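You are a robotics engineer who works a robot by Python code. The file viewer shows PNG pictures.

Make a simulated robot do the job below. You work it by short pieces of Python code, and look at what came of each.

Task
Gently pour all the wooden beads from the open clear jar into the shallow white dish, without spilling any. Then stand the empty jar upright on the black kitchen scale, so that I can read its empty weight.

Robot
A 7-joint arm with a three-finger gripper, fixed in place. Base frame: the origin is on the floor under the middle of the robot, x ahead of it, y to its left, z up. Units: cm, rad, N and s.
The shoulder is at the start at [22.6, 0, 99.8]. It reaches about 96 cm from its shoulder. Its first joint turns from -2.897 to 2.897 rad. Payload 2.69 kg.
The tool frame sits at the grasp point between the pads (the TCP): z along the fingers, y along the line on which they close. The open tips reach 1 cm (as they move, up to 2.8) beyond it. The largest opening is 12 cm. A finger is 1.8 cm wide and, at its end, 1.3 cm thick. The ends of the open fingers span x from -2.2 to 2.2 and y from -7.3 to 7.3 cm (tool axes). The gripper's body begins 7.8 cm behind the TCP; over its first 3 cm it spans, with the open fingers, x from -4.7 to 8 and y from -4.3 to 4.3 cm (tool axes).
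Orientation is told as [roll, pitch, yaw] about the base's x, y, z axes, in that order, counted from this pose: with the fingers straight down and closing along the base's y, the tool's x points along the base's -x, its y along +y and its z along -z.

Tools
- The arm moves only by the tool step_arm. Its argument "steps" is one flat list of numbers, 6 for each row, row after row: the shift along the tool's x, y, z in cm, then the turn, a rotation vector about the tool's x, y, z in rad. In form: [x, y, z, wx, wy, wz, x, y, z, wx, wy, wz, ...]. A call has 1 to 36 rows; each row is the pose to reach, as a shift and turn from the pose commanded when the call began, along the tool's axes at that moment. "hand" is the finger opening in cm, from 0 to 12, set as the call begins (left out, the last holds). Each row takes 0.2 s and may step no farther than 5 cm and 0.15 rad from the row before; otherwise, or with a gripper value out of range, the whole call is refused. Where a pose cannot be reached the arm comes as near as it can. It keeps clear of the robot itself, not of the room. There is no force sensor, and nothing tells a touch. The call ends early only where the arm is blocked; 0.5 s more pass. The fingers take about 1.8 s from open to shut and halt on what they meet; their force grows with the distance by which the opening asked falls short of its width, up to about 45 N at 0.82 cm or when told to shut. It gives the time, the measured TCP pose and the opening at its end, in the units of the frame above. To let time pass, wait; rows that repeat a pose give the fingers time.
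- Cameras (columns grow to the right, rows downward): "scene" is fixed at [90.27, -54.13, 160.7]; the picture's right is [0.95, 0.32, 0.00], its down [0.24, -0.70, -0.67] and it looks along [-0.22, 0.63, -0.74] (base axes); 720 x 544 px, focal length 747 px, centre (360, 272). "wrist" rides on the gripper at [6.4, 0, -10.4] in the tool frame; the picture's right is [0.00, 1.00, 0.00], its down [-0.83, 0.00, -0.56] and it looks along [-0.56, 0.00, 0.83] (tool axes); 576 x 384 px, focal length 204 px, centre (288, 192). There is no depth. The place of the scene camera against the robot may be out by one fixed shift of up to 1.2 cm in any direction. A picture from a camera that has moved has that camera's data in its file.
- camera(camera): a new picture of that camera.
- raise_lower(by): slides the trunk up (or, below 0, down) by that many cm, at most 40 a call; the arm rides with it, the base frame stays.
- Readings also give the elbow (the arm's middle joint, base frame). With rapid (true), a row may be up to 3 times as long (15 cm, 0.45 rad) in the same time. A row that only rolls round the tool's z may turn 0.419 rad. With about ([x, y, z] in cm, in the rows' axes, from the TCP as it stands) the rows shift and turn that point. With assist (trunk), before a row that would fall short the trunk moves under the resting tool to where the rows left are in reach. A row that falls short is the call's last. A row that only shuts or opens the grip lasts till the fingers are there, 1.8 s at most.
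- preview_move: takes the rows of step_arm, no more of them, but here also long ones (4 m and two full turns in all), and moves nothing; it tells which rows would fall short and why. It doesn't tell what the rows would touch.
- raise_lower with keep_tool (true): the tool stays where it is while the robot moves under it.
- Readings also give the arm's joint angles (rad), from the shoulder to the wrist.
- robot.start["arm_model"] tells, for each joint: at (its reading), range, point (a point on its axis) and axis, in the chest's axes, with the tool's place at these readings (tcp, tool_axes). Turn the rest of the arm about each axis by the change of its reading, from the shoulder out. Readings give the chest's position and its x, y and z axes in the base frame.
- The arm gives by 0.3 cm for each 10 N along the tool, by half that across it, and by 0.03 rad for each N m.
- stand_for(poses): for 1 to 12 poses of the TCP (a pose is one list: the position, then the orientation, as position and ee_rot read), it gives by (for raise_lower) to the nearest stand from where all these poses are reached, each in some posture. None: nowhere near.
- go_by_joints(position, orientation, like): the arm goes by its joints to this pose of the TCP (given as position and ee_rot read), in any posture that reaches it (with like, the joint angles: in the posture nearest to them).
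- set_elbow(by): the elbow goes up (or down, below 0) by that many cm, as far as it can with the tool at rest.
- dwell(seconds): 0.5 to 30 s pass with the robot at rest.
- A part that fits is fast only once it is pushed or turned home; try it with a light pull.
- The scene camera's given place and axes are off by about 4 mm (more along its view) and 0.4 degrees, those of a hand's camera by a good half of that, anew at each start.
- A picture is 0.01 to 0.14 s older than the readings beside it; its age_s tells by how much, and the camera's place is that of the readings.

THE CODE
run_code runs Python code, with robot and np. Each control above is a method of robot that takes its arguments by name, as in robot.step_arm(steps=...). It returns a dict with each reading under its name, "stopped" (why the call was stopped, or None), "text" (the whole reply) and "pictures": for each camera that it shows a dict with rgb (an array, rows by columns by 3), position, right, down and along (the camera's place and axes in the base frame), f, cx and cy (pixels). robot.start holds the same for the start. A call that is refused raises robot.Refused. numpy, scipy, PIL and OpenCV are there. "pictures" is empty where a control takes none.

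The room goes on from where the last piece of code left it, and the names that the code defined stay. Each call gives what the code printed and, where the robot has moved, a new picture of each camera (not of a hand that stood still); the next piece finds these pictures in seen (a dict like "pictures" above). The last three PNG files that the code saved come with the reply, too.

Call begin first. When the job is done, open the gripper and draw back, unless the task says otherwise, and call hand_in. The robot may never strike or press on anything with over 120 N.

Request:
begin()

```text
The code runs in /workdir/runs/start0.
t: 0.0
position: [49.75, 0.2, 108.16]
ee_rot: [0.0, 0.001, 0.001]
opening: 12.02
joint angles: [-1.173, 1.913, 0.757, 2.103, 0.794, 2.004, 1.885]
elbow: [37.61, 29.71, 114.25]
trunk travel left (down, up): [-57.5, 3.8]
chest position: [12.54, 0.02, 99.8]
chest axes: [[1.0, -0.0004, 0.0], [0.0004, 1.0, 0.0], [0.0, 0.0, 1.0]]
at 0 s; pictures: scene, wrist
```

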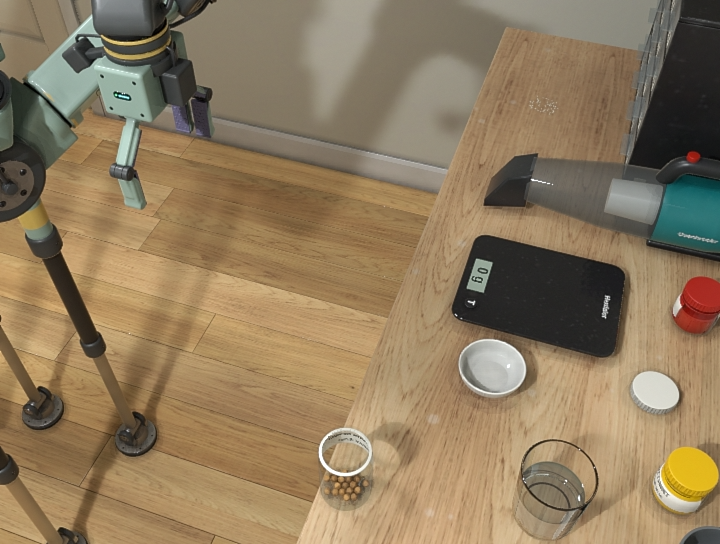

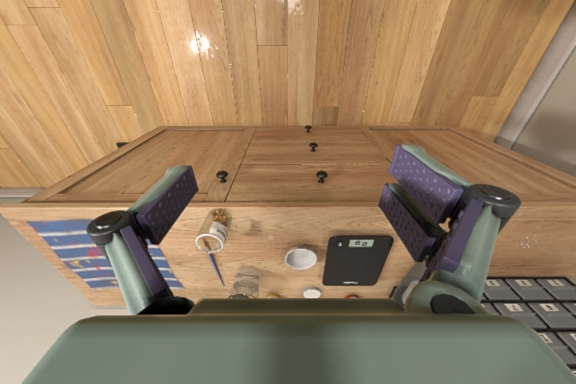

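```python
import numpy as np, cv2
from PIL import Image
s=robot.start
for k,v in s.items():
    if k!='pictures': print(k, v)
for k,p in s['pictures'].items():
    print(k,{a:b for a,b in p.items() if a!='rgb'})
def save(im,name,box=None,sc=3):
    if box is not None:
        im=im[box[1]:box[3],box[0]:box[2]]
    Image.fromarray(cv2.resize(im,None,fx=sc,fy=sc,interpolation=cv2.INTER_CUBIC)).save(name)
save(s['pictures']['scene']['rgb'],'a.png',(280,304,620,544),4)
save(s['pictures']['wrist']['rgb'],'b.png',(160,180,420,320),5)
```

```text
stopped None
text t: 0.0
position: [49.75, 0.2, 108.16]
ee_rot: [0.0, 0.001, 0.001]
opening: 12.02
joint angles: [-1.173, 1.913, 0.757, 2.103, 0.794, 2.004, 1.885]
elbow: [37.61, 29.71, 114.25]
trunk travel left (down, up): [-57.5, 3.8]
chest position: [12.54, 0.02, 99.8]
chest axes: [[1.0, -0.0004, 0.0], [0.0004, 1.0, 0.0], [0.0, 0.0, 1.0]]
t 0.0
position [49.75, 0.2, 108.16]
ee_rot [0.0, 0.001, 0.001]
opening 12.02
joint angles [-1.173, 1.913, 0.757, 2.103, 0.794, 2.004, 1.885]
elbow [37.61, 29.71, 114.25]
trunk travel left (down, up) [-57.5, 3.8]
chest position [12.54, 0.02, 99.8]
chest axes [[1.0, -0.0004, 0.0], [0.0004, 1.0, 0.0], [0.0, 0.0, 1.0]]
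arm_model {'at': [-1.17373, 1.91288, 0.75677, 2.10347, 0.79378, 2.00416, 1.88408], 'range': [[-2.86234, 2.86234], [-1.15192, 2.16421], [-2.56563, 2.56563], [0.03491, 2.56563], [-2.86234, 2.86234], [-2.00713, 2.00713], [-3.00197, 3.00197]], 'point': [[10.0, 0.0, 10.0], [10.0, 0.0, 0.0], [13.94, 9.38, 3.62], [25.02, 29.54, 14.49], [30.31, 21.36, 21.57], [37.14, 0.21, 31.85], [37.14, 0.22, 24.85]], 'axis': [[0.0, 0.0, -1.0], [0.9222, -0.3868, 0.0], [0.3644, 0.8687, 0.3354], [0.7595, -0.0688, -0.6468], [0.2792, -0.8636, 0.4197], [0.9514, 0.3078, 0.0005], [0.0004, 0.0004, -1.0]], 'slides': [False, False, False, False, False, False, False], 'tcp': [37.15, 0.22, 8.31], 'tool_axes': [[-1.0, 0.0004, -0.0004], [0.0004, 1.0, 0.0004], [0.0004, 0.0004, -1.0]]}
scene {'position': array([ 90.27, -54.13, 160.7 ]), 'right': array([0.9462, 0.3237, 0.    ]), 'down': array([ 0.2409, -0.7041, -0.668 ]), 'along': array([-0.2162,  0.632 , -0.7442]), 'f': 747.3, 'cx': 360.0, 'cy': 272.0, 'age_s': 0.026}
wrist {'position': array([ 43.3 ,   0.17, 118.49]), 'right': array([-2.5e-03,  1.0e+00,  3.0e-04]), 'down': array([0.8306, 0.0019, 0.5569]), 'along': array([ 0.5569,  0.0017, -0.8306]), 'f': 204.0, 'cx': 288.0, 'cy': 192.0, 'age_s': 0.05}
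at 0 s; pictures: a.png, b.png
```

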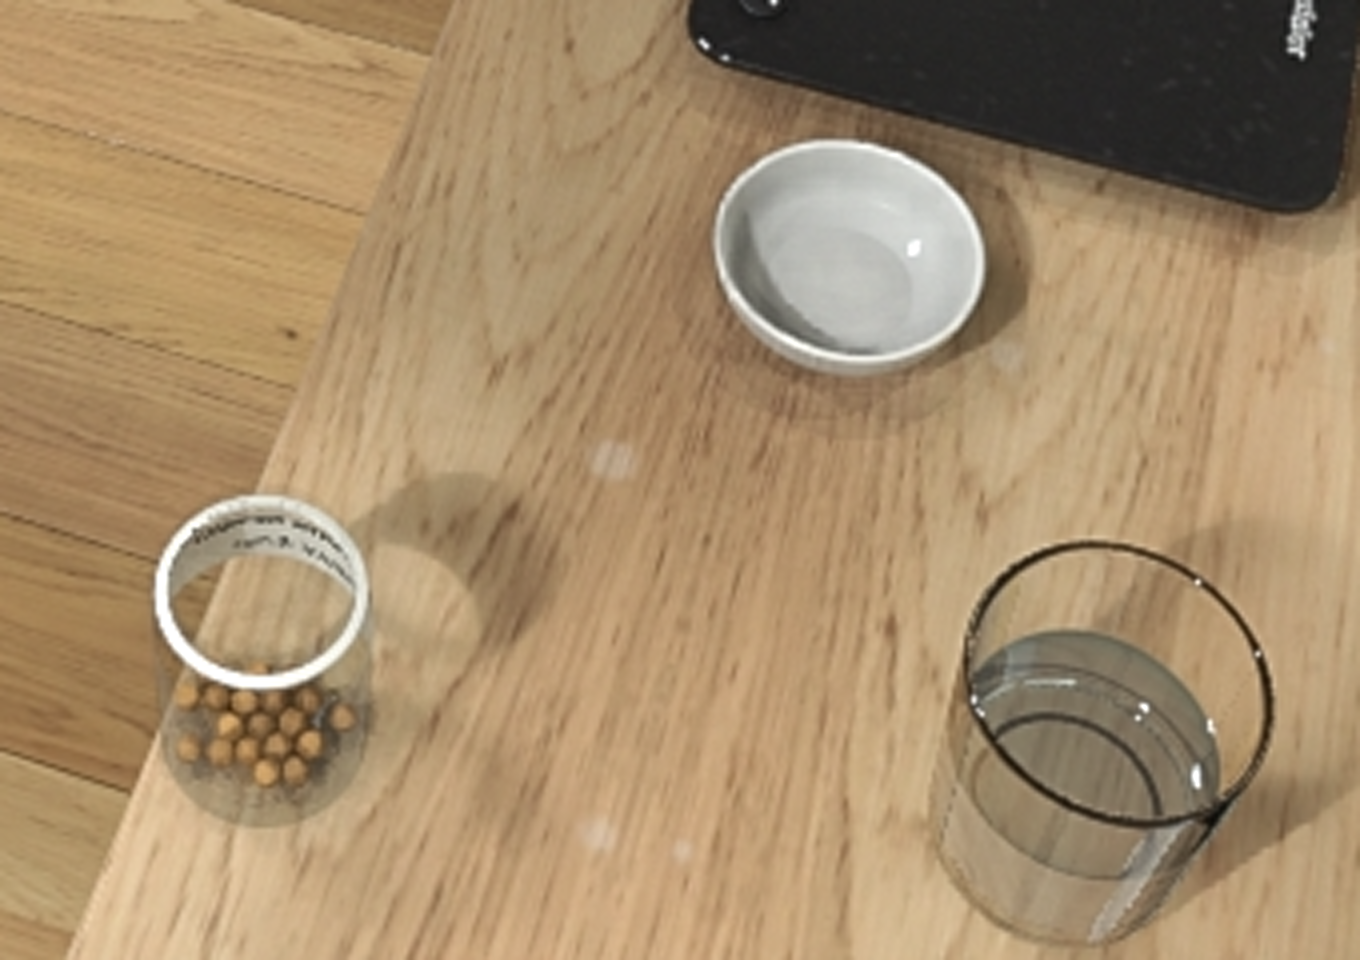

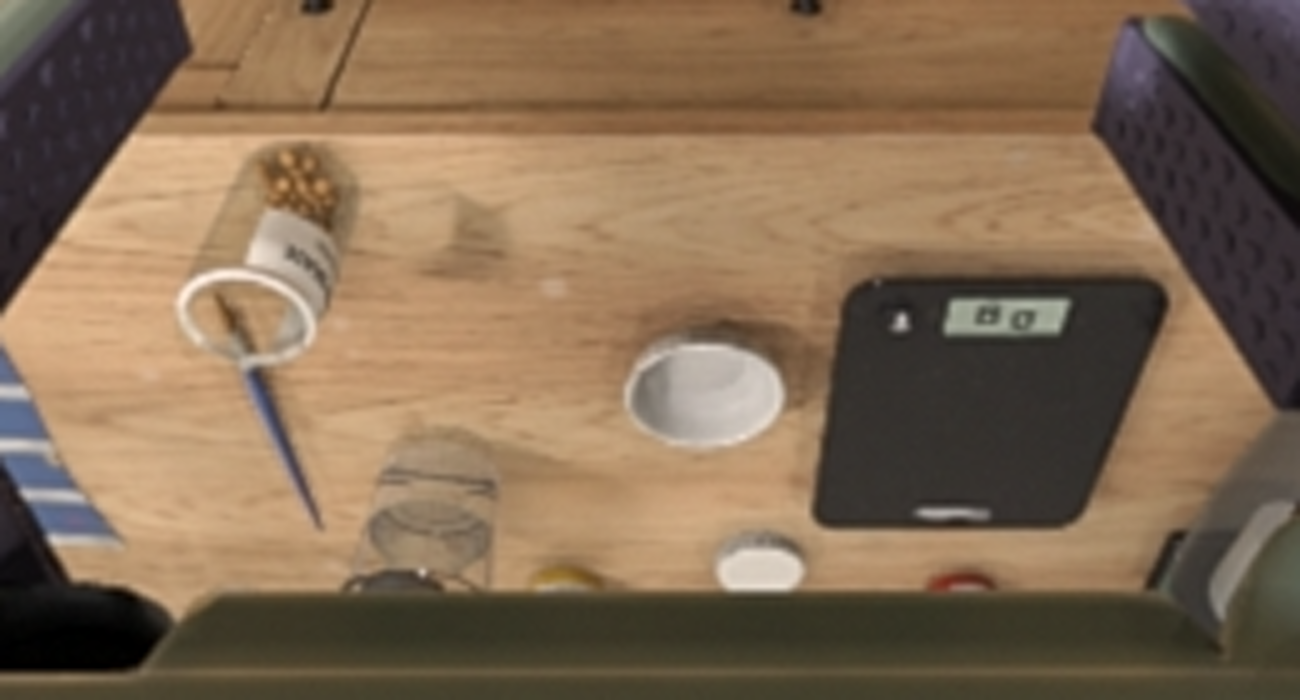

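```python
from scipy.spatial.transform import Rotation as Rot
def ray(p,u,v):
    d=np.array(p['along'])+np.array(p['right'])*(u-p['cx'])/p['f']+np.array(p['down'])*(v-p['cy'])/p['f']
    return np.array(p['position'],float),d/np.linalg.norm(d)
def tri(*obs):
    A=np.zeros((3,3));b=np.zeros(3);rs=[]
    for p,u,v in obs:
        o,d=ray(p,u,v);M=np.eye(3)-np.outer(d,d);A+=M;b+=M@o;rs.append((o,M))
    x=np.linalg.solve(A,b)
    return x.round(2),[round(float(np.linalg.norm(M@(x-o))),2) for o,M in rs]
def onz(p,u,v,z):
    o,d=ray(p,u,v);return (o+d*(z-o[2])/d[2]).round(2)
def proj(p,X):
    X=np.array(X,float)-p['position']
    z=X@p['along']
    return np.stack([p['cx']+p['f']*(X@p['right'])/z,p['cy']+p['f']*(X@p['down'])/z],-1)
S0=s['pictures']['scene'];W0=s['pictures']['wrist']
sa=lambda x,y:(S0,280+x/4-.5+.125,304+y/4-.5+.125)
wb=lambda x,y:(W0,160+x/5-.4,180+y/5-.4)
print('jar top',tri(sa(262,591),wb(247,315)))
print('beads',tri(sa(262,725),wb(297,185)))
print('dish top',tri(sa(850,252),wb(705,394)))
print('lid',tri((S0,655,390),wb(760,570)))
print('display',tri((S0,479,275),wb(1007,317)))
print('tare',tri((S0,470,303),wb(900,320)))
print('logo',tri((S0,606,307),wb(952,514)))
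print('spot',tri(sa(612,460),wb(553,287)))
```

```text
jar top (array([ 76.34, -17.04,  88.11]), [0.52, 0.52])
beads (array([ 76.14, -17.06,  79.97]), [0.42, 0.42])
dish top (array([88.73,  3.27, 82.34]), [0.58, 0.58])
lid (array([108.93,   7.75,  80.6 ]), [0.61, 0.61])
display (array([83.54, 18.78, 81.56]), [0.59, 0.59])
tare (array([83.57, 13.18, 81.72]), [0.61, 0.61])
logo (array([101.37,  19.  ,  81.29]), [0.66, 0.66])
spot (array([83.4 , -4.91, 79.65]), [0.57, 0.57])
at 0 s; pictures: none, as the robot has not moved
```

```python
from scipy.optimize import least_squares
R0=np.diag([-1.,1,-1])
def e2R(e): return Rot.from_euler('xyz',e).as_matrix()@R0
def R2e(R): return Rot.from_matrix(R@R0.T).as_euler('xyz')
AM=s['arm_model'];QL=np.array(AM['range'])
def fk(q,chest=(12.54,0.02,99.8),pts=False):
    R=np.eye(3);t=np.zeros(3);P=[]
    for i in range(7):
        a=np.array(AM['axis'][i]);a=a/np.linalg.norm(a);p=np.array(AM['point'][i])
        P.append(R@p+t+chest)
        Ri=Rot.from_rotvec(a*(q[i]-AM['at'][i])).as_matrix()
        t=t+R@(p-Ri@p);R=R@Ri
    out=(R@np.array(AM['tcp'])+t+chest,R@np.array(AM['tool_axes']).T)
    return out+(np.array(P),) if pts else out
def ik(p,R,q0,chest=(12.54,0.02,99.8),w=0.02):
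    def f(q):
        pp,RR=fk(q,chest)
        return np.r_[pp-p,30*Rot.from_matrix(RR@R.T).as_rotvec(),w*(q-q0)]
    r=least_squares(f,np.clip(q0,QL[:,0]+1e-3,QL[:,1]-1e-3),bounds=(QL[:,0],QL[:,1]))
    return r.x,np.linalg.norm(r.fun[:6])
def Rside(az,th):
    az,th=np.radians([az,th])
    z=np.array([np.cos(az)*np.cos(th),np.sin(az)*np.cos(th),-np.sin(th)])
    x=np.array([np.cos(az)*np.sin(th),np.sin(az)*np.sin(th),np.cos(th)])
    return np.stack([x,np.cross(z,x),z],1)
st=s
def cur(): return np.array(st['position'],float),e2R(st['ee_rot'])
def rows_for(poses,p0=None,R0_=None):
    if p0 is None: p0,R0_=cur()
    return [float(v) for p,R in poses for v in np.r_[R0_.T@(p-p0),Rot.from_matrix(R0_.T@R).as_rotvec()]]
def interp(p0,Ra,p1,Rb,ds=2.5,da=0.1,smooth=True):
    rv=Rot.from_matrix(Ra.T@Rb).as_rotvec()
    n=max(1,int(np.ceil(max(np.linalg.norm(p1-p0)/ds,np.linalg.norm(rv)/da)*(1.57 if smooth else 1))))
    ts=np.arange(1,n+1)/n
    if smooth: ts=(1-np.cos(np.pi*ts))/2
    return [(p0+(p1-p0)*t,Ra@Rot.from_rotvec(rv*t).as_matrix()) for t in ts]
def show(r):
    print({k:r.get(k) for k in ['t','position','ee_rot','opening','joint angles','elbow','chest position','stopped']})
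def run(poses,hand=None,**kw):
    global st
    for i in range(0,len(poses),36):
        a=dict(steps=rows_for(poses[i:i+36]),**kw)
        if hand is not None: a['hand']=hand
        st=robot.step_arm(**a)
        if st['stopped']: print(st['text']);break
    show(st);return st
def move(p,R=None,ds=2.5,da=0.1,hand=None,**kw):
    p0,Ra=cur()
    return run(interp(p0,Ra,np.array(p,float),Ra if R is None else R,ds,da),hand,**kw)
np.set_printoptions(precision=2,suppress=True,linewidth=150)
q0=np.array(s['joint angles'])
print(fk(q0))
for az in (-20,0,20,40,60):
  for th in (15,25):
    R=Rside(az,th); p=np.array([76.2,-17,84.5])
    print(az,th,robot.stand_for(poses=[list(p)+list(R2e(R))])['text'])
    qq=q0.copy();qq[6]-=3.14
    q,e=ik(p,R,qq);print(q,round(e,2),fk(q,pts=True)[2][3])
```

```text
(array([ 49.71,   0.22, 108.12]), array([[-1.,  0.,  0.],
       [ 0.,  1.,  0.],
       [-0.,  0., -1.]]))
-20 15 by: 0.0
[-0.25  0.15  0.45  2.32  2.86  1.15  0.09] 3.0 [31.22  0.64 64.69]
-20 25 by: 0.0
[-0.9   1.34  1.64  2.31  2.82  1.17 -1.24] 0.0 [47.13 25.18 91.41]
0 15 by: 0.0
[-0.47  1.93  2.06  2.28  2.86  1.54 -2.19] 0.0 [ 54.45  12.82 111.02]
0 25 by: 0.0
[-0.64  1.62  1.75  2.27  2.78  1.56 -1.75] 0.0 [ 53.57  18.57 100.81]
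20 15 by: 0.0
[-0.33  1.74  1.93  2.11  2.71  1.93 -2.12] 0.0 [ 57.38   8.51 104.5 ]
20 25 by: 0.0
[-0.39  1.73  1.81  2.1   2.55  1.85 -2.05] 0.0 [ 56.85  10.41 104.58]
40 15 by: 0.0
[-0.06  1.89  2.09  1.85  2.24  2.01 -2.41] 0.0 [ 57.39  -0.79 109.45]
40 25 by: 0.0
[-0.19  1.8   1.89  1.86  2.26  2.01 -2.28] 0.0 [ 57.88   3.22 106.8 ]
60 15 by: 0.0
[ 0.16  1.95  2.3   1.53  1.84  2.01 -2.52] 0.0 [ 55.98  -8.11 110.91]
60 25 by: 0.0
[ 0.03  1.91  2.09  1.57  1.87  2.01 -2.47] 0.0 [ 57.    -3.98 110.04]
at 0 s; pictures: scene, wrist
```

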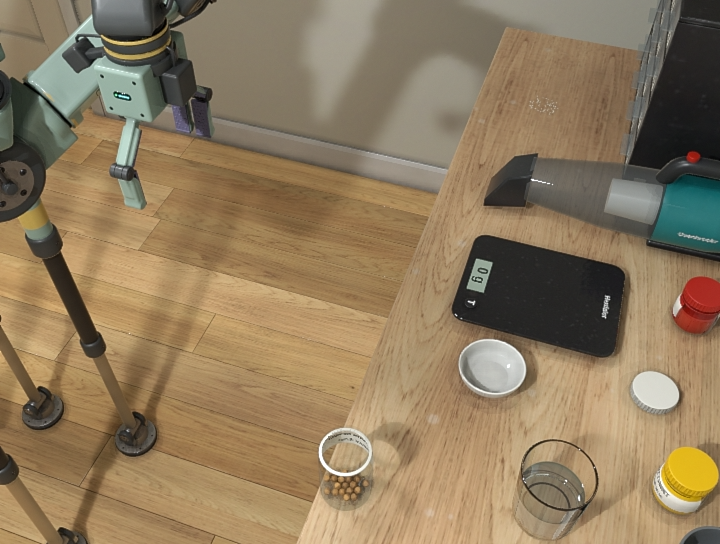

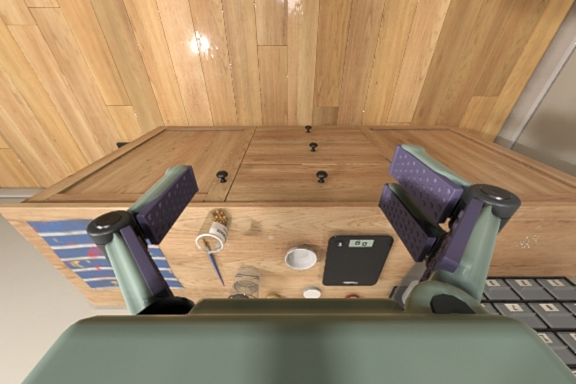

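```python
views={}
def snap(name):
    w=robot.camera(camera='wrist')['pictures']['wrist'];c=robot.camera(camera='scene')['pictures']['scene']
    views[name]=dict(w=w,s=c,pose=cur());return w,c
move([74,-17,100],e2R([0,0,0]))
w,c=snap('jarA');save(w['rgb'],'a.png',(188,70,388,250),5)
move([85,3,96],e2R([0,0,0]))
w,c=snap('dishA');save(w['rgb'],'b.png',(138,60,498,300),3)
```

```text
{'t': 4.3, 'position': [74.04, -17.18, 99.95], 'ee_rot': [0.002, 0.001, 0.001], 'opening': 12.02, 'joint angles': [-0.456, 1.955, 1.379, 1.428, 1.208, 1.803, 2.089], 'elbow': [53.99, 11.51, 114.04], 'chest position': [12.64, 0.01, 99.99], 'stopped': None}
{'t': 7.7, 'position': [84.94, 3.3, 95.98], 'ee_rot': [0.0, 0.001, -0.001], 'opening': 12.02, 'joint angles': [-0.614, 1.855, 1.45, 1.075, 1.37, 1.808, 2.641], 'elbow': [52.64, 17.07, 110.31], 'chest position': [12.65, 0.01, 99.99], 'stopped': None}
at 8 s; pictures: scene, wrist, a.png, b.png
```

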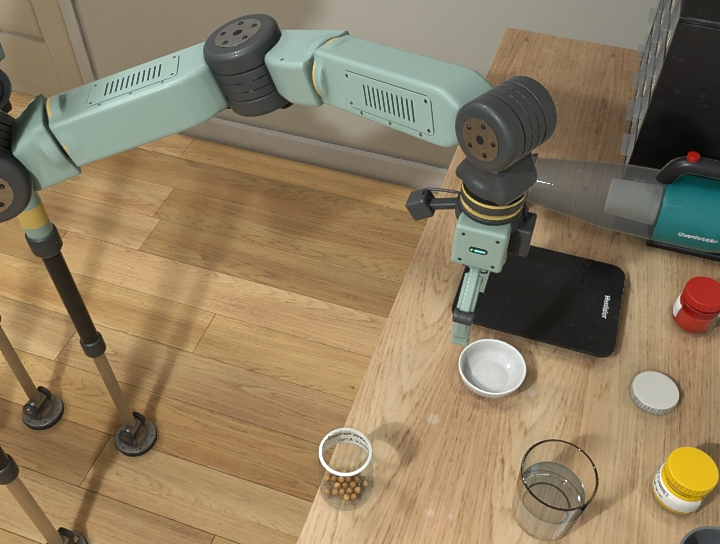

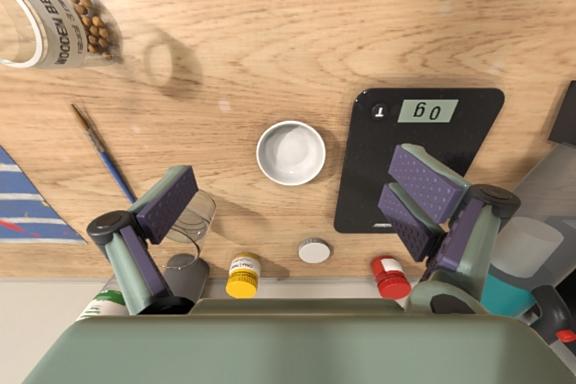

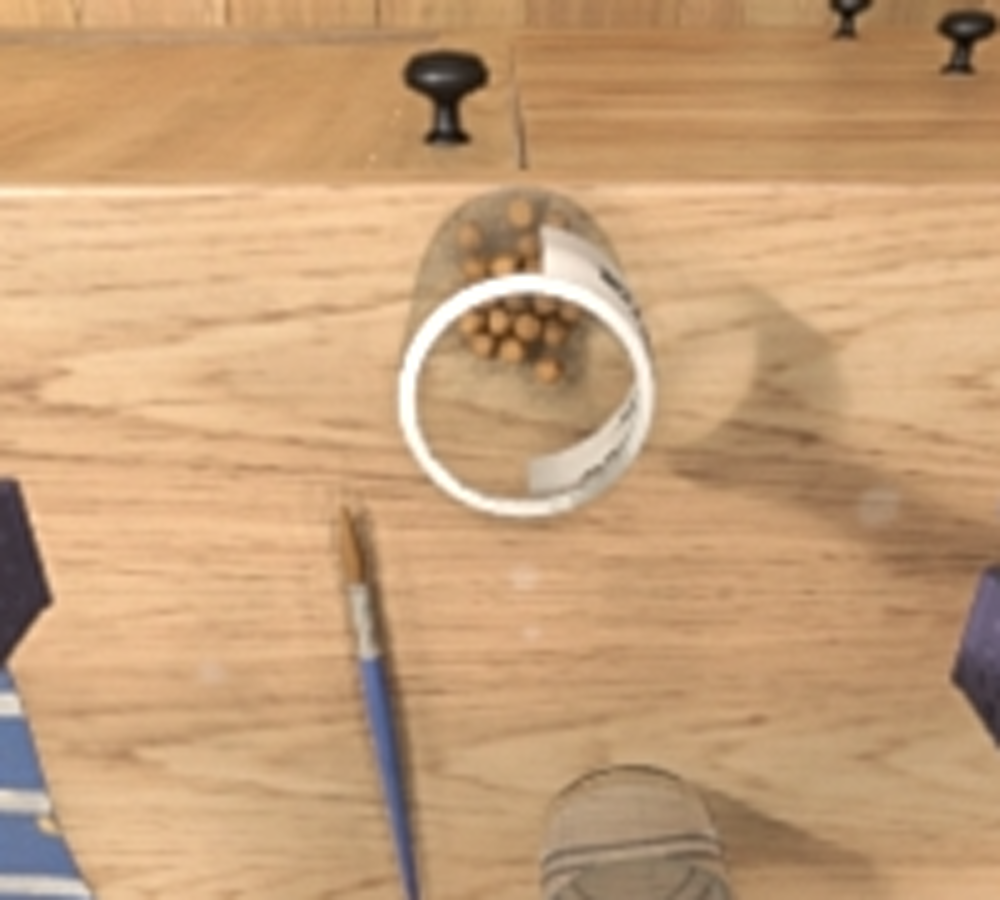

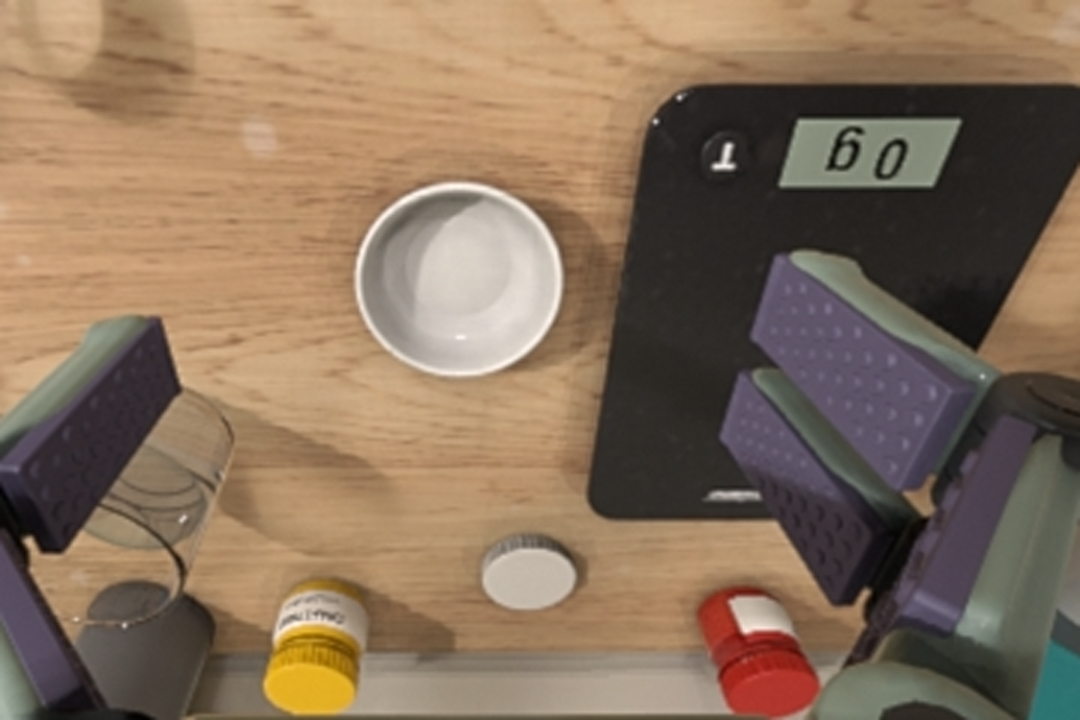

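```python
def circ(c,r,n=360,ax=(0,0,1)):
    ax=np.array(ax,float);ax/=np.linalg.norm(ax);a=np.cross(ax,[1,0.01,0]);a/=np.linalg.norm(a);b=np.cross(ax,a)
    t=np.linspace(0,2*np.pi,n,endpoint=False)
    return np.array(c)+r*(np.outer(np.cos(t),a)+np.outer(np.sin(t),b))
def px(box,sc,pts): return np.array([[box[0]+(x+.5)/sc-.5,box[1]+(y+.5)/sc-.5] for x,y in pts])
def cres(p,uv,c,r):
    out=[]
    for u,v in uv:
        o,d=ray(p,u+.5,v+.5);t=(c[2]-o[2])/d[2];X=o+d*t
        out.append((np.linalg.norm(X[:2]-c[:2])-r)/t*p['f'])
    return out
def fitc(obs,x0):
    r=least_squares(lambda x:np.concatenate([cres(p,uv,x[:3],x[3]) for p,uv in obs]),x0)
    return r.x,np.abs(r.fun).max()
jar_obs=[(views['jarA']['w'],px((188,70),5,[(398,400),(655,395),(527,274),(527,518)])),
 (W0,px((160,180),5,[(177,308),(318,322),(240,266),(255,366)]))]
print(fitc(jar_obs,[76,-17,88,2.8]))
dish_obs=[(views['dishA']['w'],px((138,60),3,[(355,278),(564,278),(460,182),(460,377)])),
 (W0,px((160,180),5,[(624,395),(786,395),(705,341),(703,448)]))]
print(fitc(dish_obs,[88,3,82,4.2]))
print('scene',fitc([(S0,px((280,304),4,[(154,597),(371,590),(260,494),(265,690)]))]+jar_obs,[76,-17,88,2.8]))
D=views['dishA']['w'];J=views['jarA']['w']
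print('spot',tri((D,*(px((138,60),3,[(259,136)])[0]+.5)),(J,*(px((188,70),5,[(878,506)])[0]+.5)),(W0,*(px((160,180),5,[(553,287)])[0]+.5))))
print('tare',tri((D,*(px((138,60),3,[(724,157)])[0]+.5)),(W0,*(px((160,180),5,[(901,320)])[0]+.5))))
save(J['rgb'],'a.png',None,2)
save(D['rgb'],'b.png',(0,0,160,100),6)
```

```text
(array([ 76.42, -16.37,  88.7 ,   2.9 ]), np.float64(1.0398670846860198))
(array([89.09,  3.75, 82.88,  4.31]), np.float64(0.6073563177920216))
scene (array([ 76.45, -16.9 ,  88.08,   2.98]), np.float64(4.786655848124196))
spot (array([83.66, -4.32, 80.04]), [0.09, 0.12, 0.04])
tare (array([84.11, 13.83, 81.9 ]), [0.08, 0.08])
at 8 s; pictures: a.png, b.png
```

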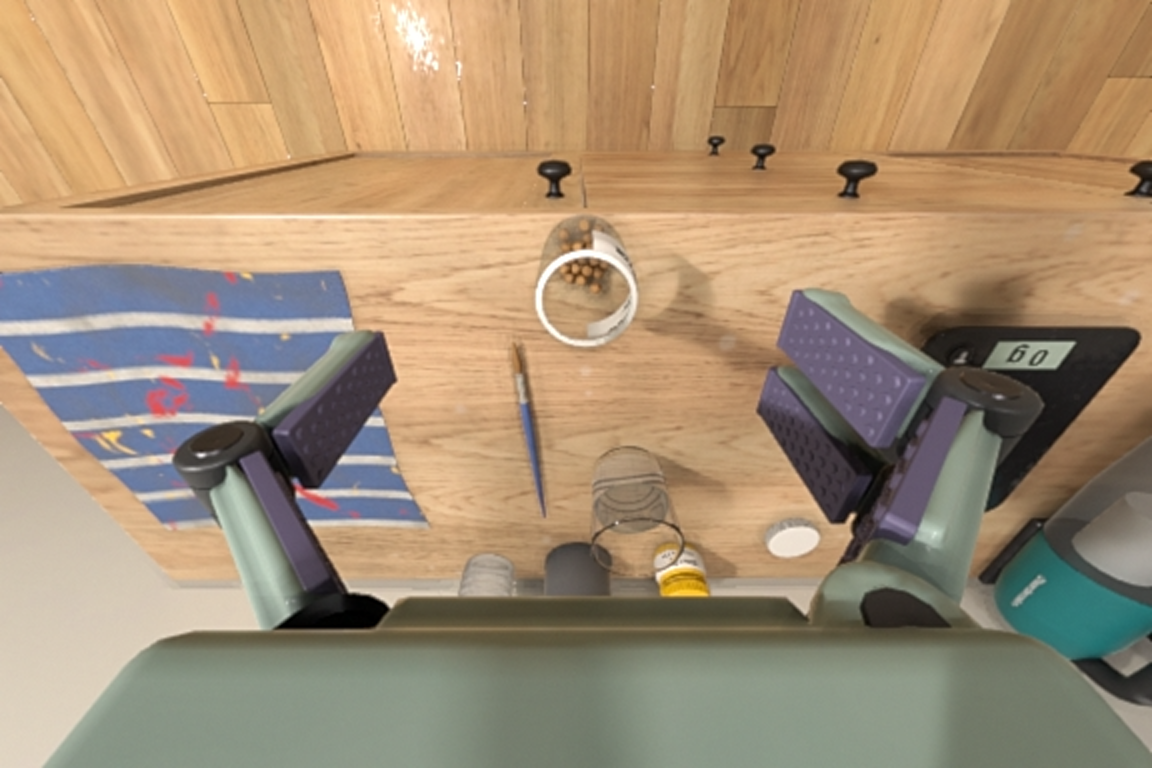

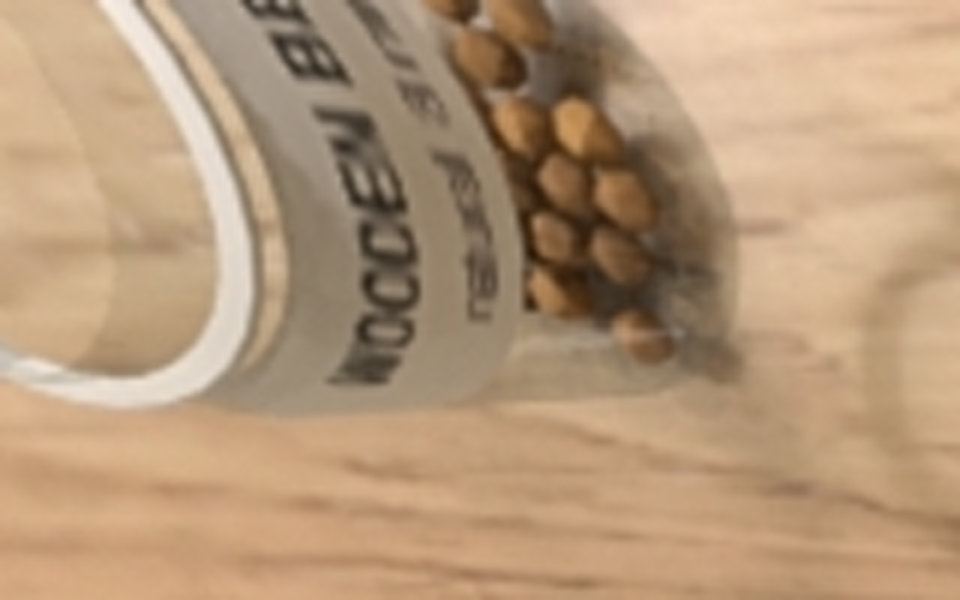

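```python
Rq=e2R([0,0,0])@Rot.from_rotvec([0,0,-np.pi/2]).as_matrix()
move([76,-4,104],Rq,da=0.14)
move([68,-14,102],Rside(0,90),da=0.14)
poses=interp(*cur(),np.array([66,-16.4,94.]),Rside(0,20),da=0.14)
print(robot.preview_move(steps=rows_for(poses))['text'])
```

```text
{'t': 11.6, 'position': [76.06, -4.08, 104.03], 'ee_rot': [-0.005, -0.001, 1.572], 'opening': 12.02, 'joint angles': [-0.703, 2.066, 1.405, 1.374, 1.108, 1.805, 0.803], 'elbow': [48.72, 17.52, 117.56], 'chest position': [12.64, 0.01, 99.98], 'stopped': None}
{'t': 15.5, 'position': [67.82, -13.95, 102.15], 'ee_rot': [0.002, -0.001, 3.138], 'opening': 12.02, 'joint angles': [-0.639, 2.023, 1.29, 1.656, 1.086, 1.782, -1.131], 'elbow': [50.27, 16.38, 116.58], 'chest position': [12.63, 0.01, 99.94], 'stopped': None}
every row is in reach
at 16 s; pictures: scene, wrist
```

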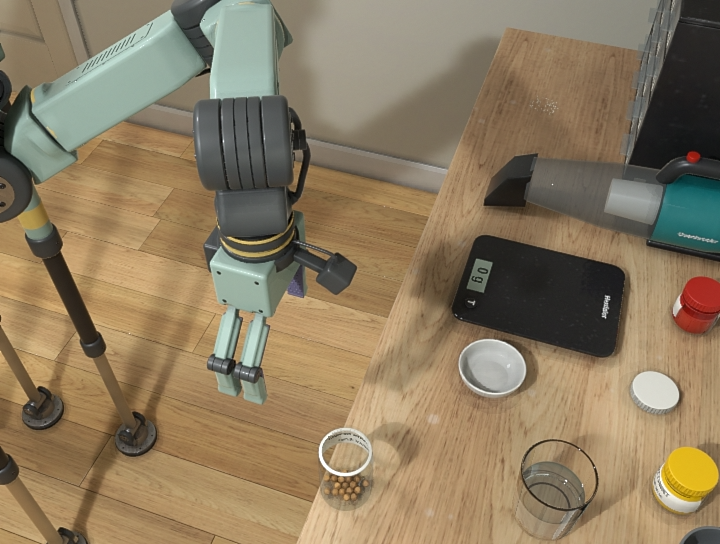

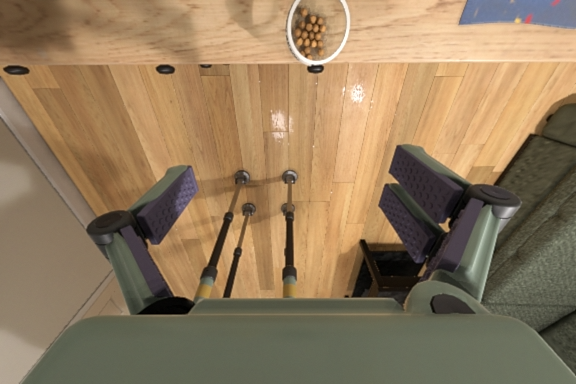

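```python
snap('jarB')
move([71,-16.4,97],Rside(0,72))
w,c=snap('jarC');save(w['rgb'],'a.png',(218,20,358,160),7)
move([67,-16.4,92],Rside(0,20),da=0.12)
w,c=snap('jarD');save(w['rgb'],'b.png',(208,60,368,240),5)
```

```text
{'t': 16.9, 'position': [71.14, -16.57, 97.05], 'ee_rot': [0.002, 0.313, 3.141], 'opening': 12.02, 'joint angles': [-0.63, 1.936, 1.312, 1.861, 1.449, 1.611, -1.281], 'elbow': [51.51, 16.86, 113.32], 'chest position': [12.56, 0.01, 99.75], 'stopped': None}
{'t': 19.6, 'position': [67.02, -16.27, 92.0], 'ee_rot': [0.001, 1.227, 3.142], 'opening': 12.02, 'joint angles': [-0.623, 1.941, 1.688, 2.555, 2.583, 1.723, -2.03], 'elbow': [51.91, 16.77, 112.64], 'chest position': [12.58, -0.14, 99.96], 'stopped': None}
at 20 s; pictures: scene, wrist, a.png, b.png
```

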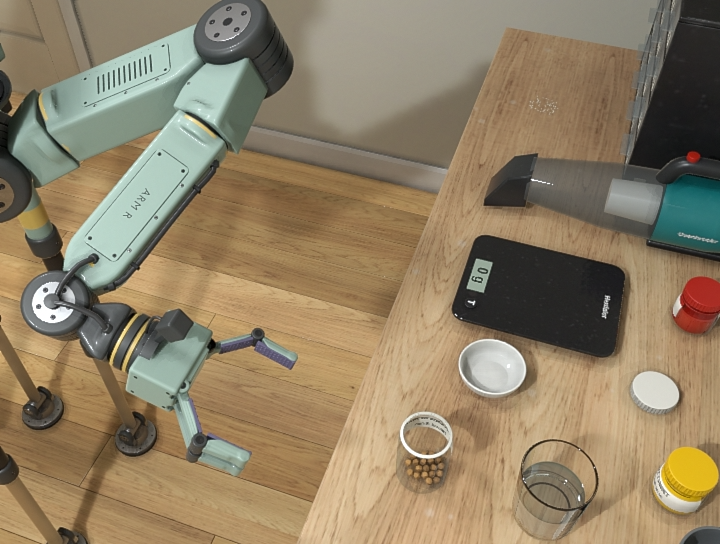

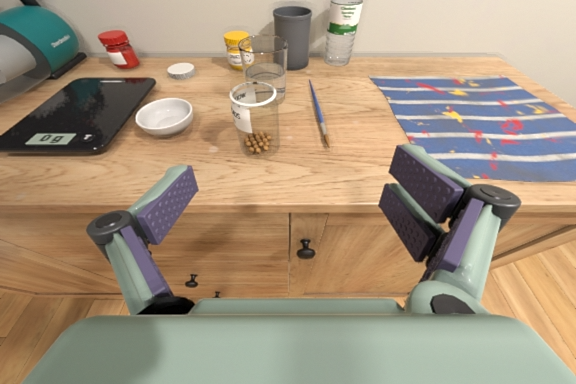

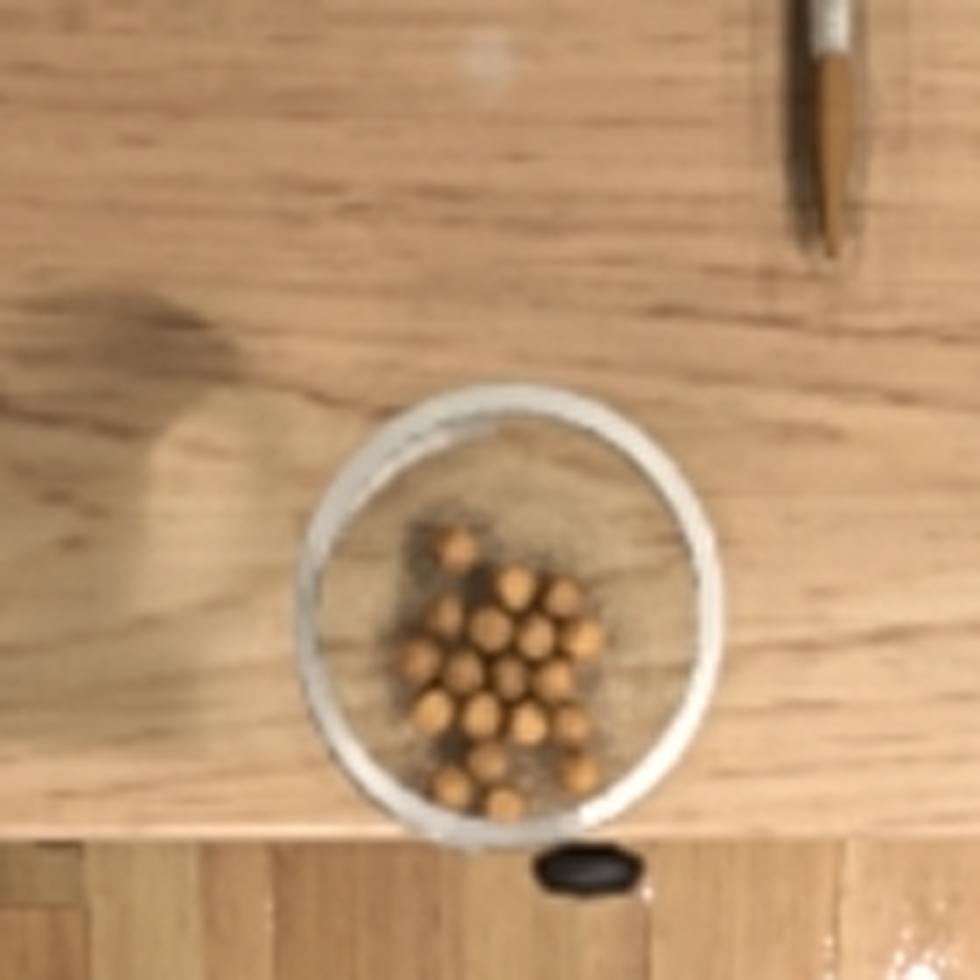

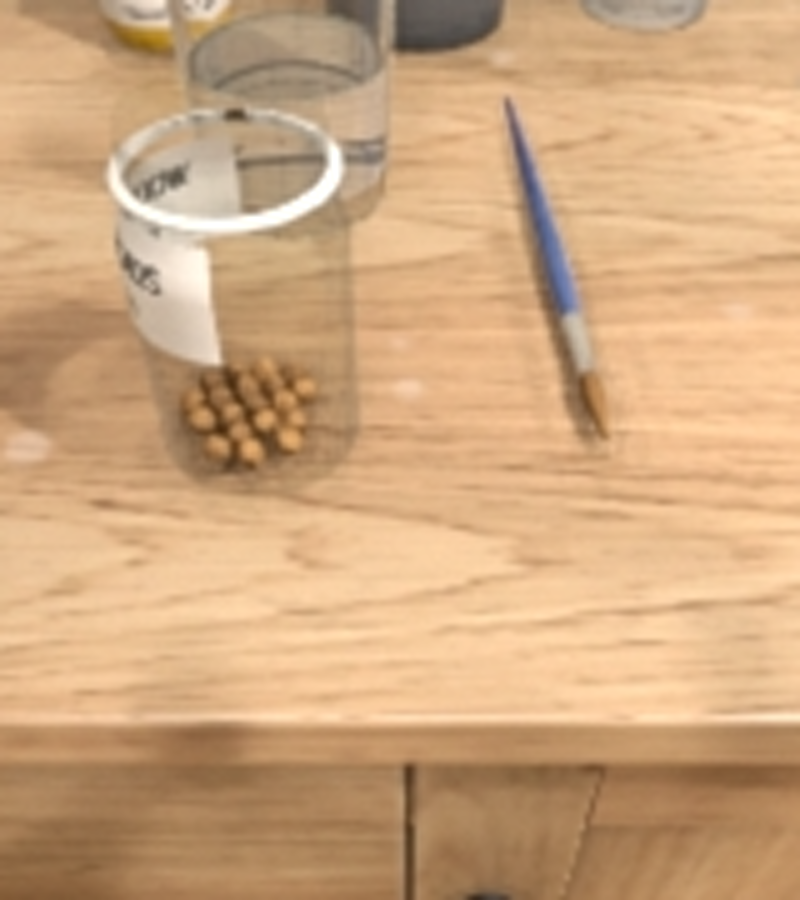

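```python
st=robot.dwell(seconds=2)
w,c=snap('jarE')
d=np.abs(c['rgb'].astype(int)-S0['rgb'].astype(int)).max(2)
save(np.clip(d*3,0,255).astype(np.uint8),'a.png',None,1.5)
save(c['rgb'],'b.png',(376,396,476,506),8)
save(w['rgb'],'c.png',(218,70,298,170),9)
print(onz(w,*(px((208,60),5,[(226,169)])[0]+.5),88.7))
```

```text
[ 83.45 -12.03  88.7 ]
at 22 s; pictures: scene, wrist, a.png, b.png, c.png
```

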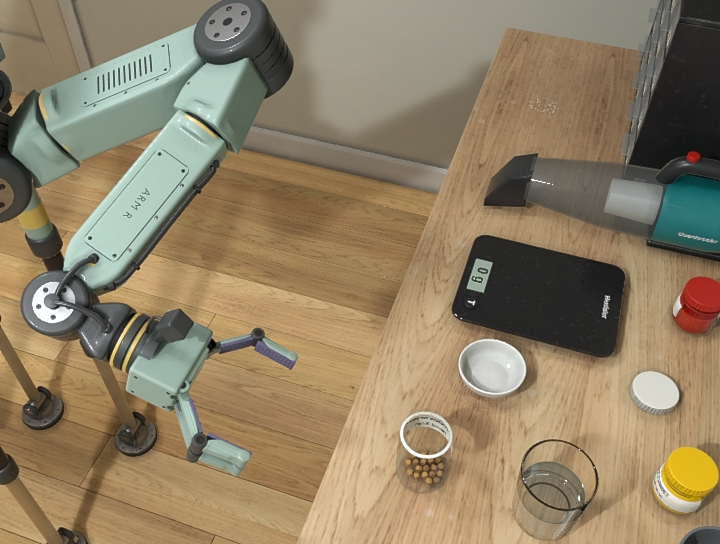

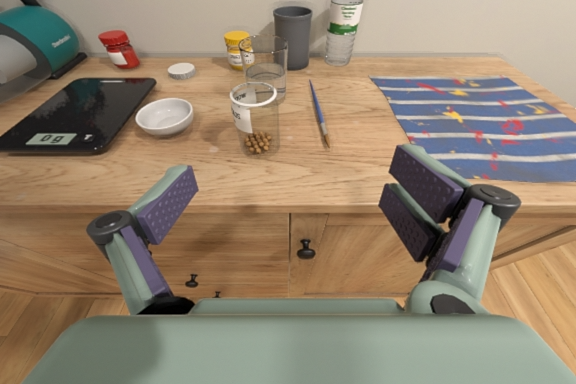

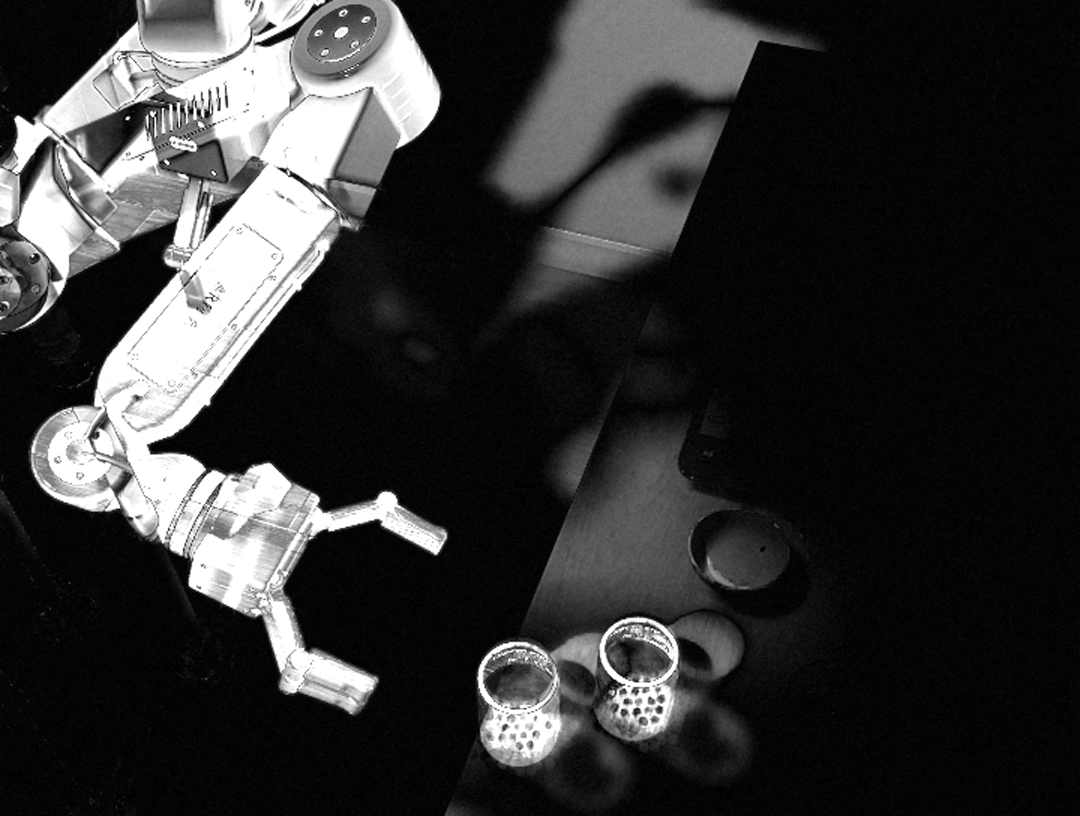

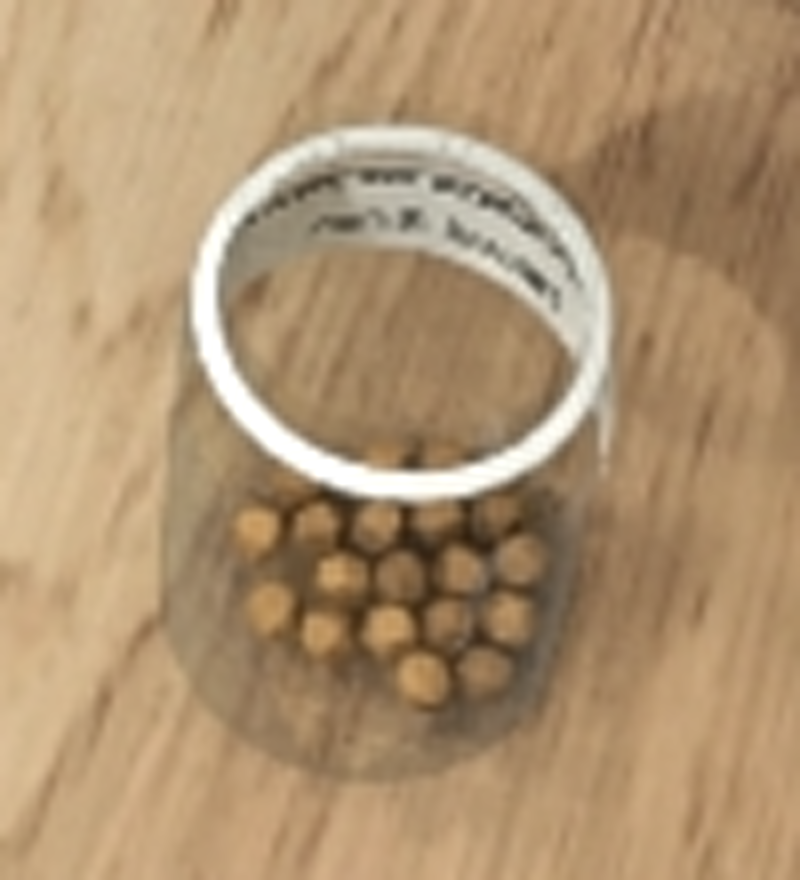

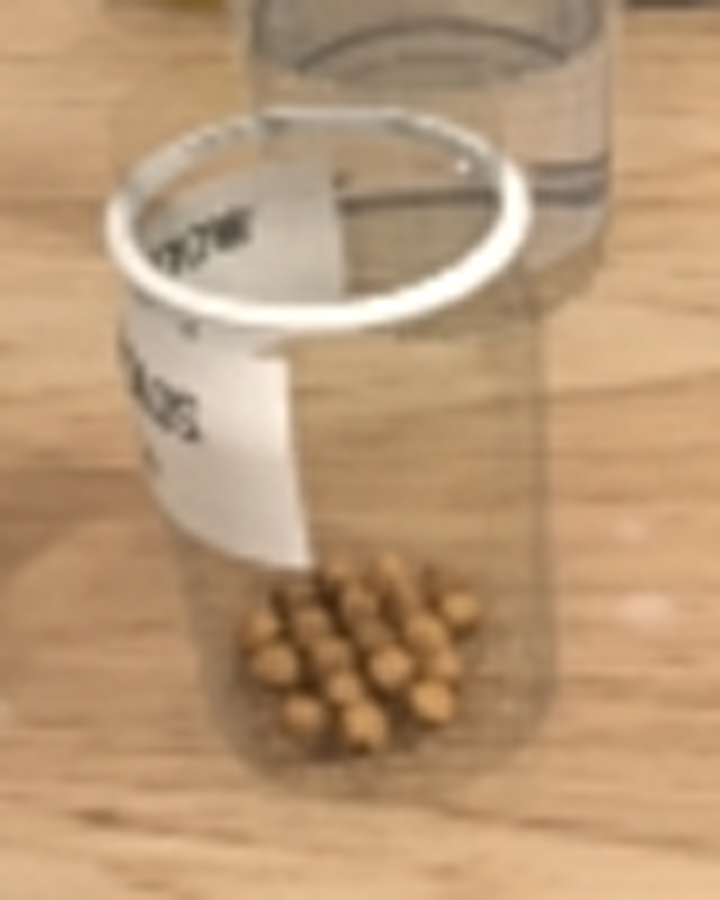

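```python
move([74,-12,88],Rside(0,8),da=0.08,ds=2)
w,c=snap('jarF');save(w['rgb'],'a.png',(228,20,348,170),7)
```

```text
{'t': 23.5, 'position': [73.02, -12.68, 88.3], 'ee_rot': [0.008, 1.389, -3.123], 'opening': 12.02, 'joint angles': [-0.517, 2.152, 2.129, 2.452, 2.862, 1.581, -2.375], 'elbow': [50.95, 13.06, 118.32], 'chest position': [12.58, -0.14, 99.99], 'stopped': None}
at 23 s; pictures: scene, wrist, a.png
```

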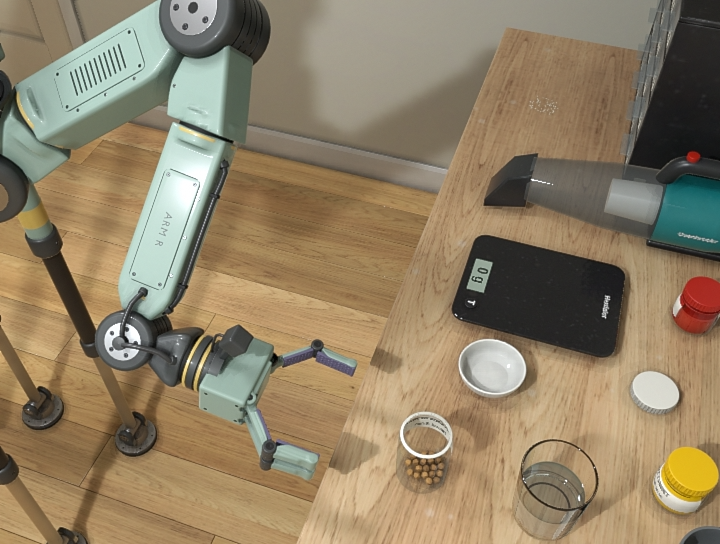

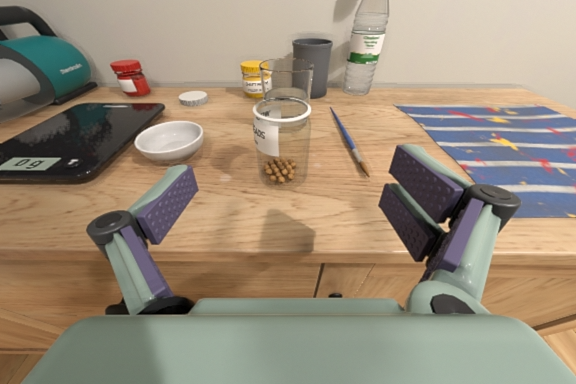

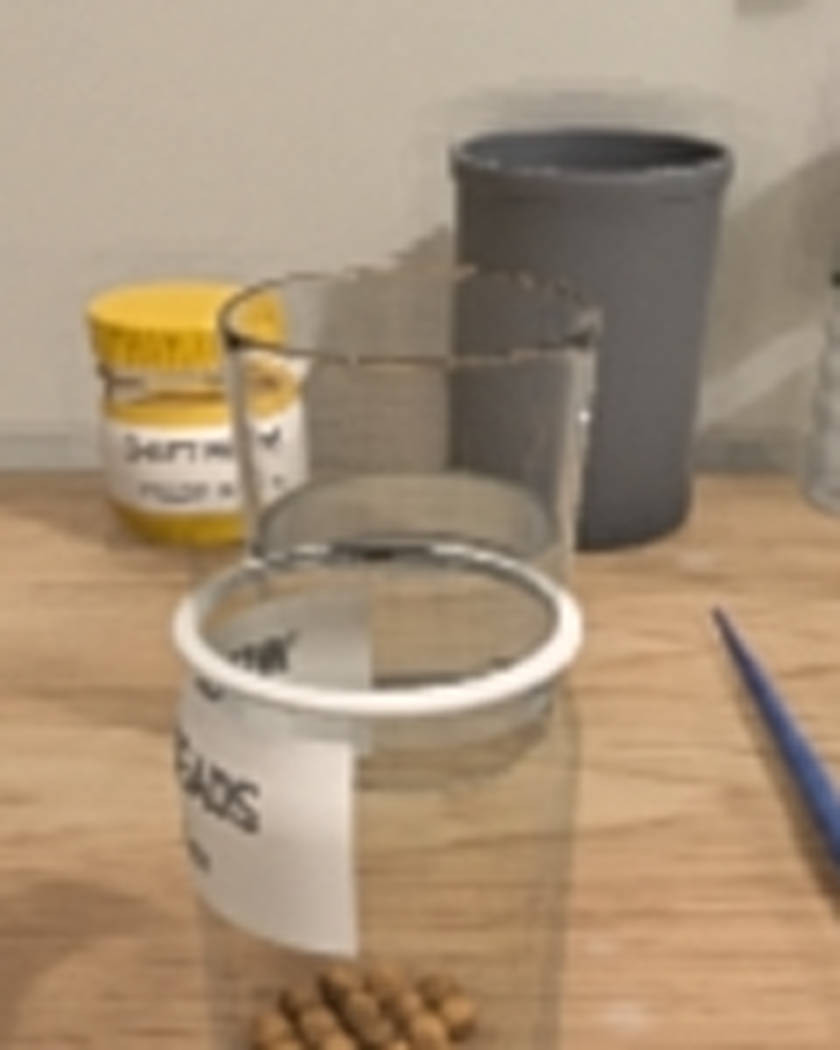

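```python
print(st['text'])
F=views['jarF']['w'];E=views['jarE']['w']
obs=[(F,px((228,20),7,[(172,630),(585,628),(380,714),(380,540)])),(E,px((218,70),9,[(104,222),(532,208),(315,330),(325,105)]))]
print(fitc(obs,[83,-12,88.7,2.9]))
for o in obs:
    r=least_squares(lambda x:cres(o[0],o[1],np.r_[x[:2],88.6],x[2]),[83,-12,2.9]);print(r.x)
# scene displacement of the rim
a=onz(S0,*(px((280,304),4,[(262,592)])[0]+.5),88.2);b=onz(S0,*(px((376,396),8,[(402,313)])[0]+.5),88.2);print(a,b,b-a+[76.42,-16.37,0])
def margin(q): return np.minimum(q-QL[:,0],QL[:,1]-q)
qc=np.array(st['joint angles'])
for az in (-10,0,10,20,30):
  for th in (15,20):
    R=Rside(az,th);o=[]
    for back in (8,0):
        p=np.array([83.5,-12,84.6])-back*np.array([np.cos(np.radians(az)),np.sin(np.radians(az)),0])
        q,e=ik(p,R,np.array([-.6,1.8,1.7,2.2,2.5,1.6,-1.9]));o+=[q,round(e,2)]
    print(az,th,*o)
```

```text
t: 23.5
position: [73.02, -12.68, 88.3]
ee_rot: [0.008, 1.389, -3.123]
opening: 12.02
joint angles: [-0.517, 2.152, 2.129, 2.452, 2.862, 1.581, -2.375]
elbow: [50.95, 13.06, 118.32]
out of reach, approached as far as the arm can: row 7 (row 7: joint 2, 5 at its end (1 is at the shoulder); short by 1.1 cm and 0.035 rad)
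joints allow a turn about the tool's z of: [5.236, -0.524]
trunk travel left (down, up): [-57.5, 3.8]
chest position: [12.58, -0.14, 99.99]
chest axes: [[1.0, 0.0, 0.0], [0.0, 1.0, 0.0], [0.0, 0.0, 1.0]]
(array([ 84.62, -11.95,  88.13,   3.03]), np.float64(0.9580262632157417))
[ 83.43 -12.05   2.87]
[ 83.77 -12.02   2.9 ]
[ 76.15 -17.6   88.2 ] [ 83.78 -12.84  88.2 ] [ 84.05 -11.61   0.  ]
-10 15 [-0.66  2.16  2.09  2.39  2.86  1.23 -2.25] 3.88 [-0.54  2.16  2.19  2.14  2.86  1.05 -2.27] 3.41
-10 20 [-0.89  1.86  1.86  2.39  2.86  1.18 -1.86] 1.93 [-0.81  1.76  1.85  2.14  2.86  1.05 -1.75] 1.19
0 15 [-0.47  2.16  2.25  2.37  2.86  1.43 -2.43] 0.05 [-0.41  2.16  2.32  2.13  2.86  1.23 -2.43] 0.05
0 20 [-0.71  1.86  1.94  2.36  2.86  1.45 -2.01] 0.0 [-0.7   1.78  1.89  2.12  2.86  1.28 -1.88] 0.0
10 15 [-0.54  1.77  1.95  2.28  2.86  1.75 -2.07] 0.0 [-0.56  1.79  1.97  2.07  2.86  1.52 -2.03] 0.0
10 20 [-0.57  1.77  1.89  2.28  2.76  1.7  -2.02] 0.0 [-0.59  1.76  1.88  2.07  2.78  1.49 -1.93] 0.0
20 15 [-0.4   1.73  1.92  2.16  2.74  1.93 -2.11] 0.0 [-0.47  1.73  1.93  1.99  2.79  1.71 -2.02] 0.0
20 20 [-0.43  1.74  1.87  2.16  2.65  1.88 -2.08] 0.0 [-0.49  1.74  1.88  1.98  2.69  1.67 -1.98] 0.0
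30 15 [-0.24  1.78  1.97  2.    2.54  2.01 -2.23] 0.0 [-0.37  1.71  1.91  1.87  2.69  1.86 -2.06] 0.0
30 20 [-0.3   1.71  1.86  2.    2.55  2.01 -2.14] 0.0 [-0.39  1.71  1.87  1.88  2.62  1.82 -2.03] 0.0
at 23 s; pictures: none, as the robot has not moved
```

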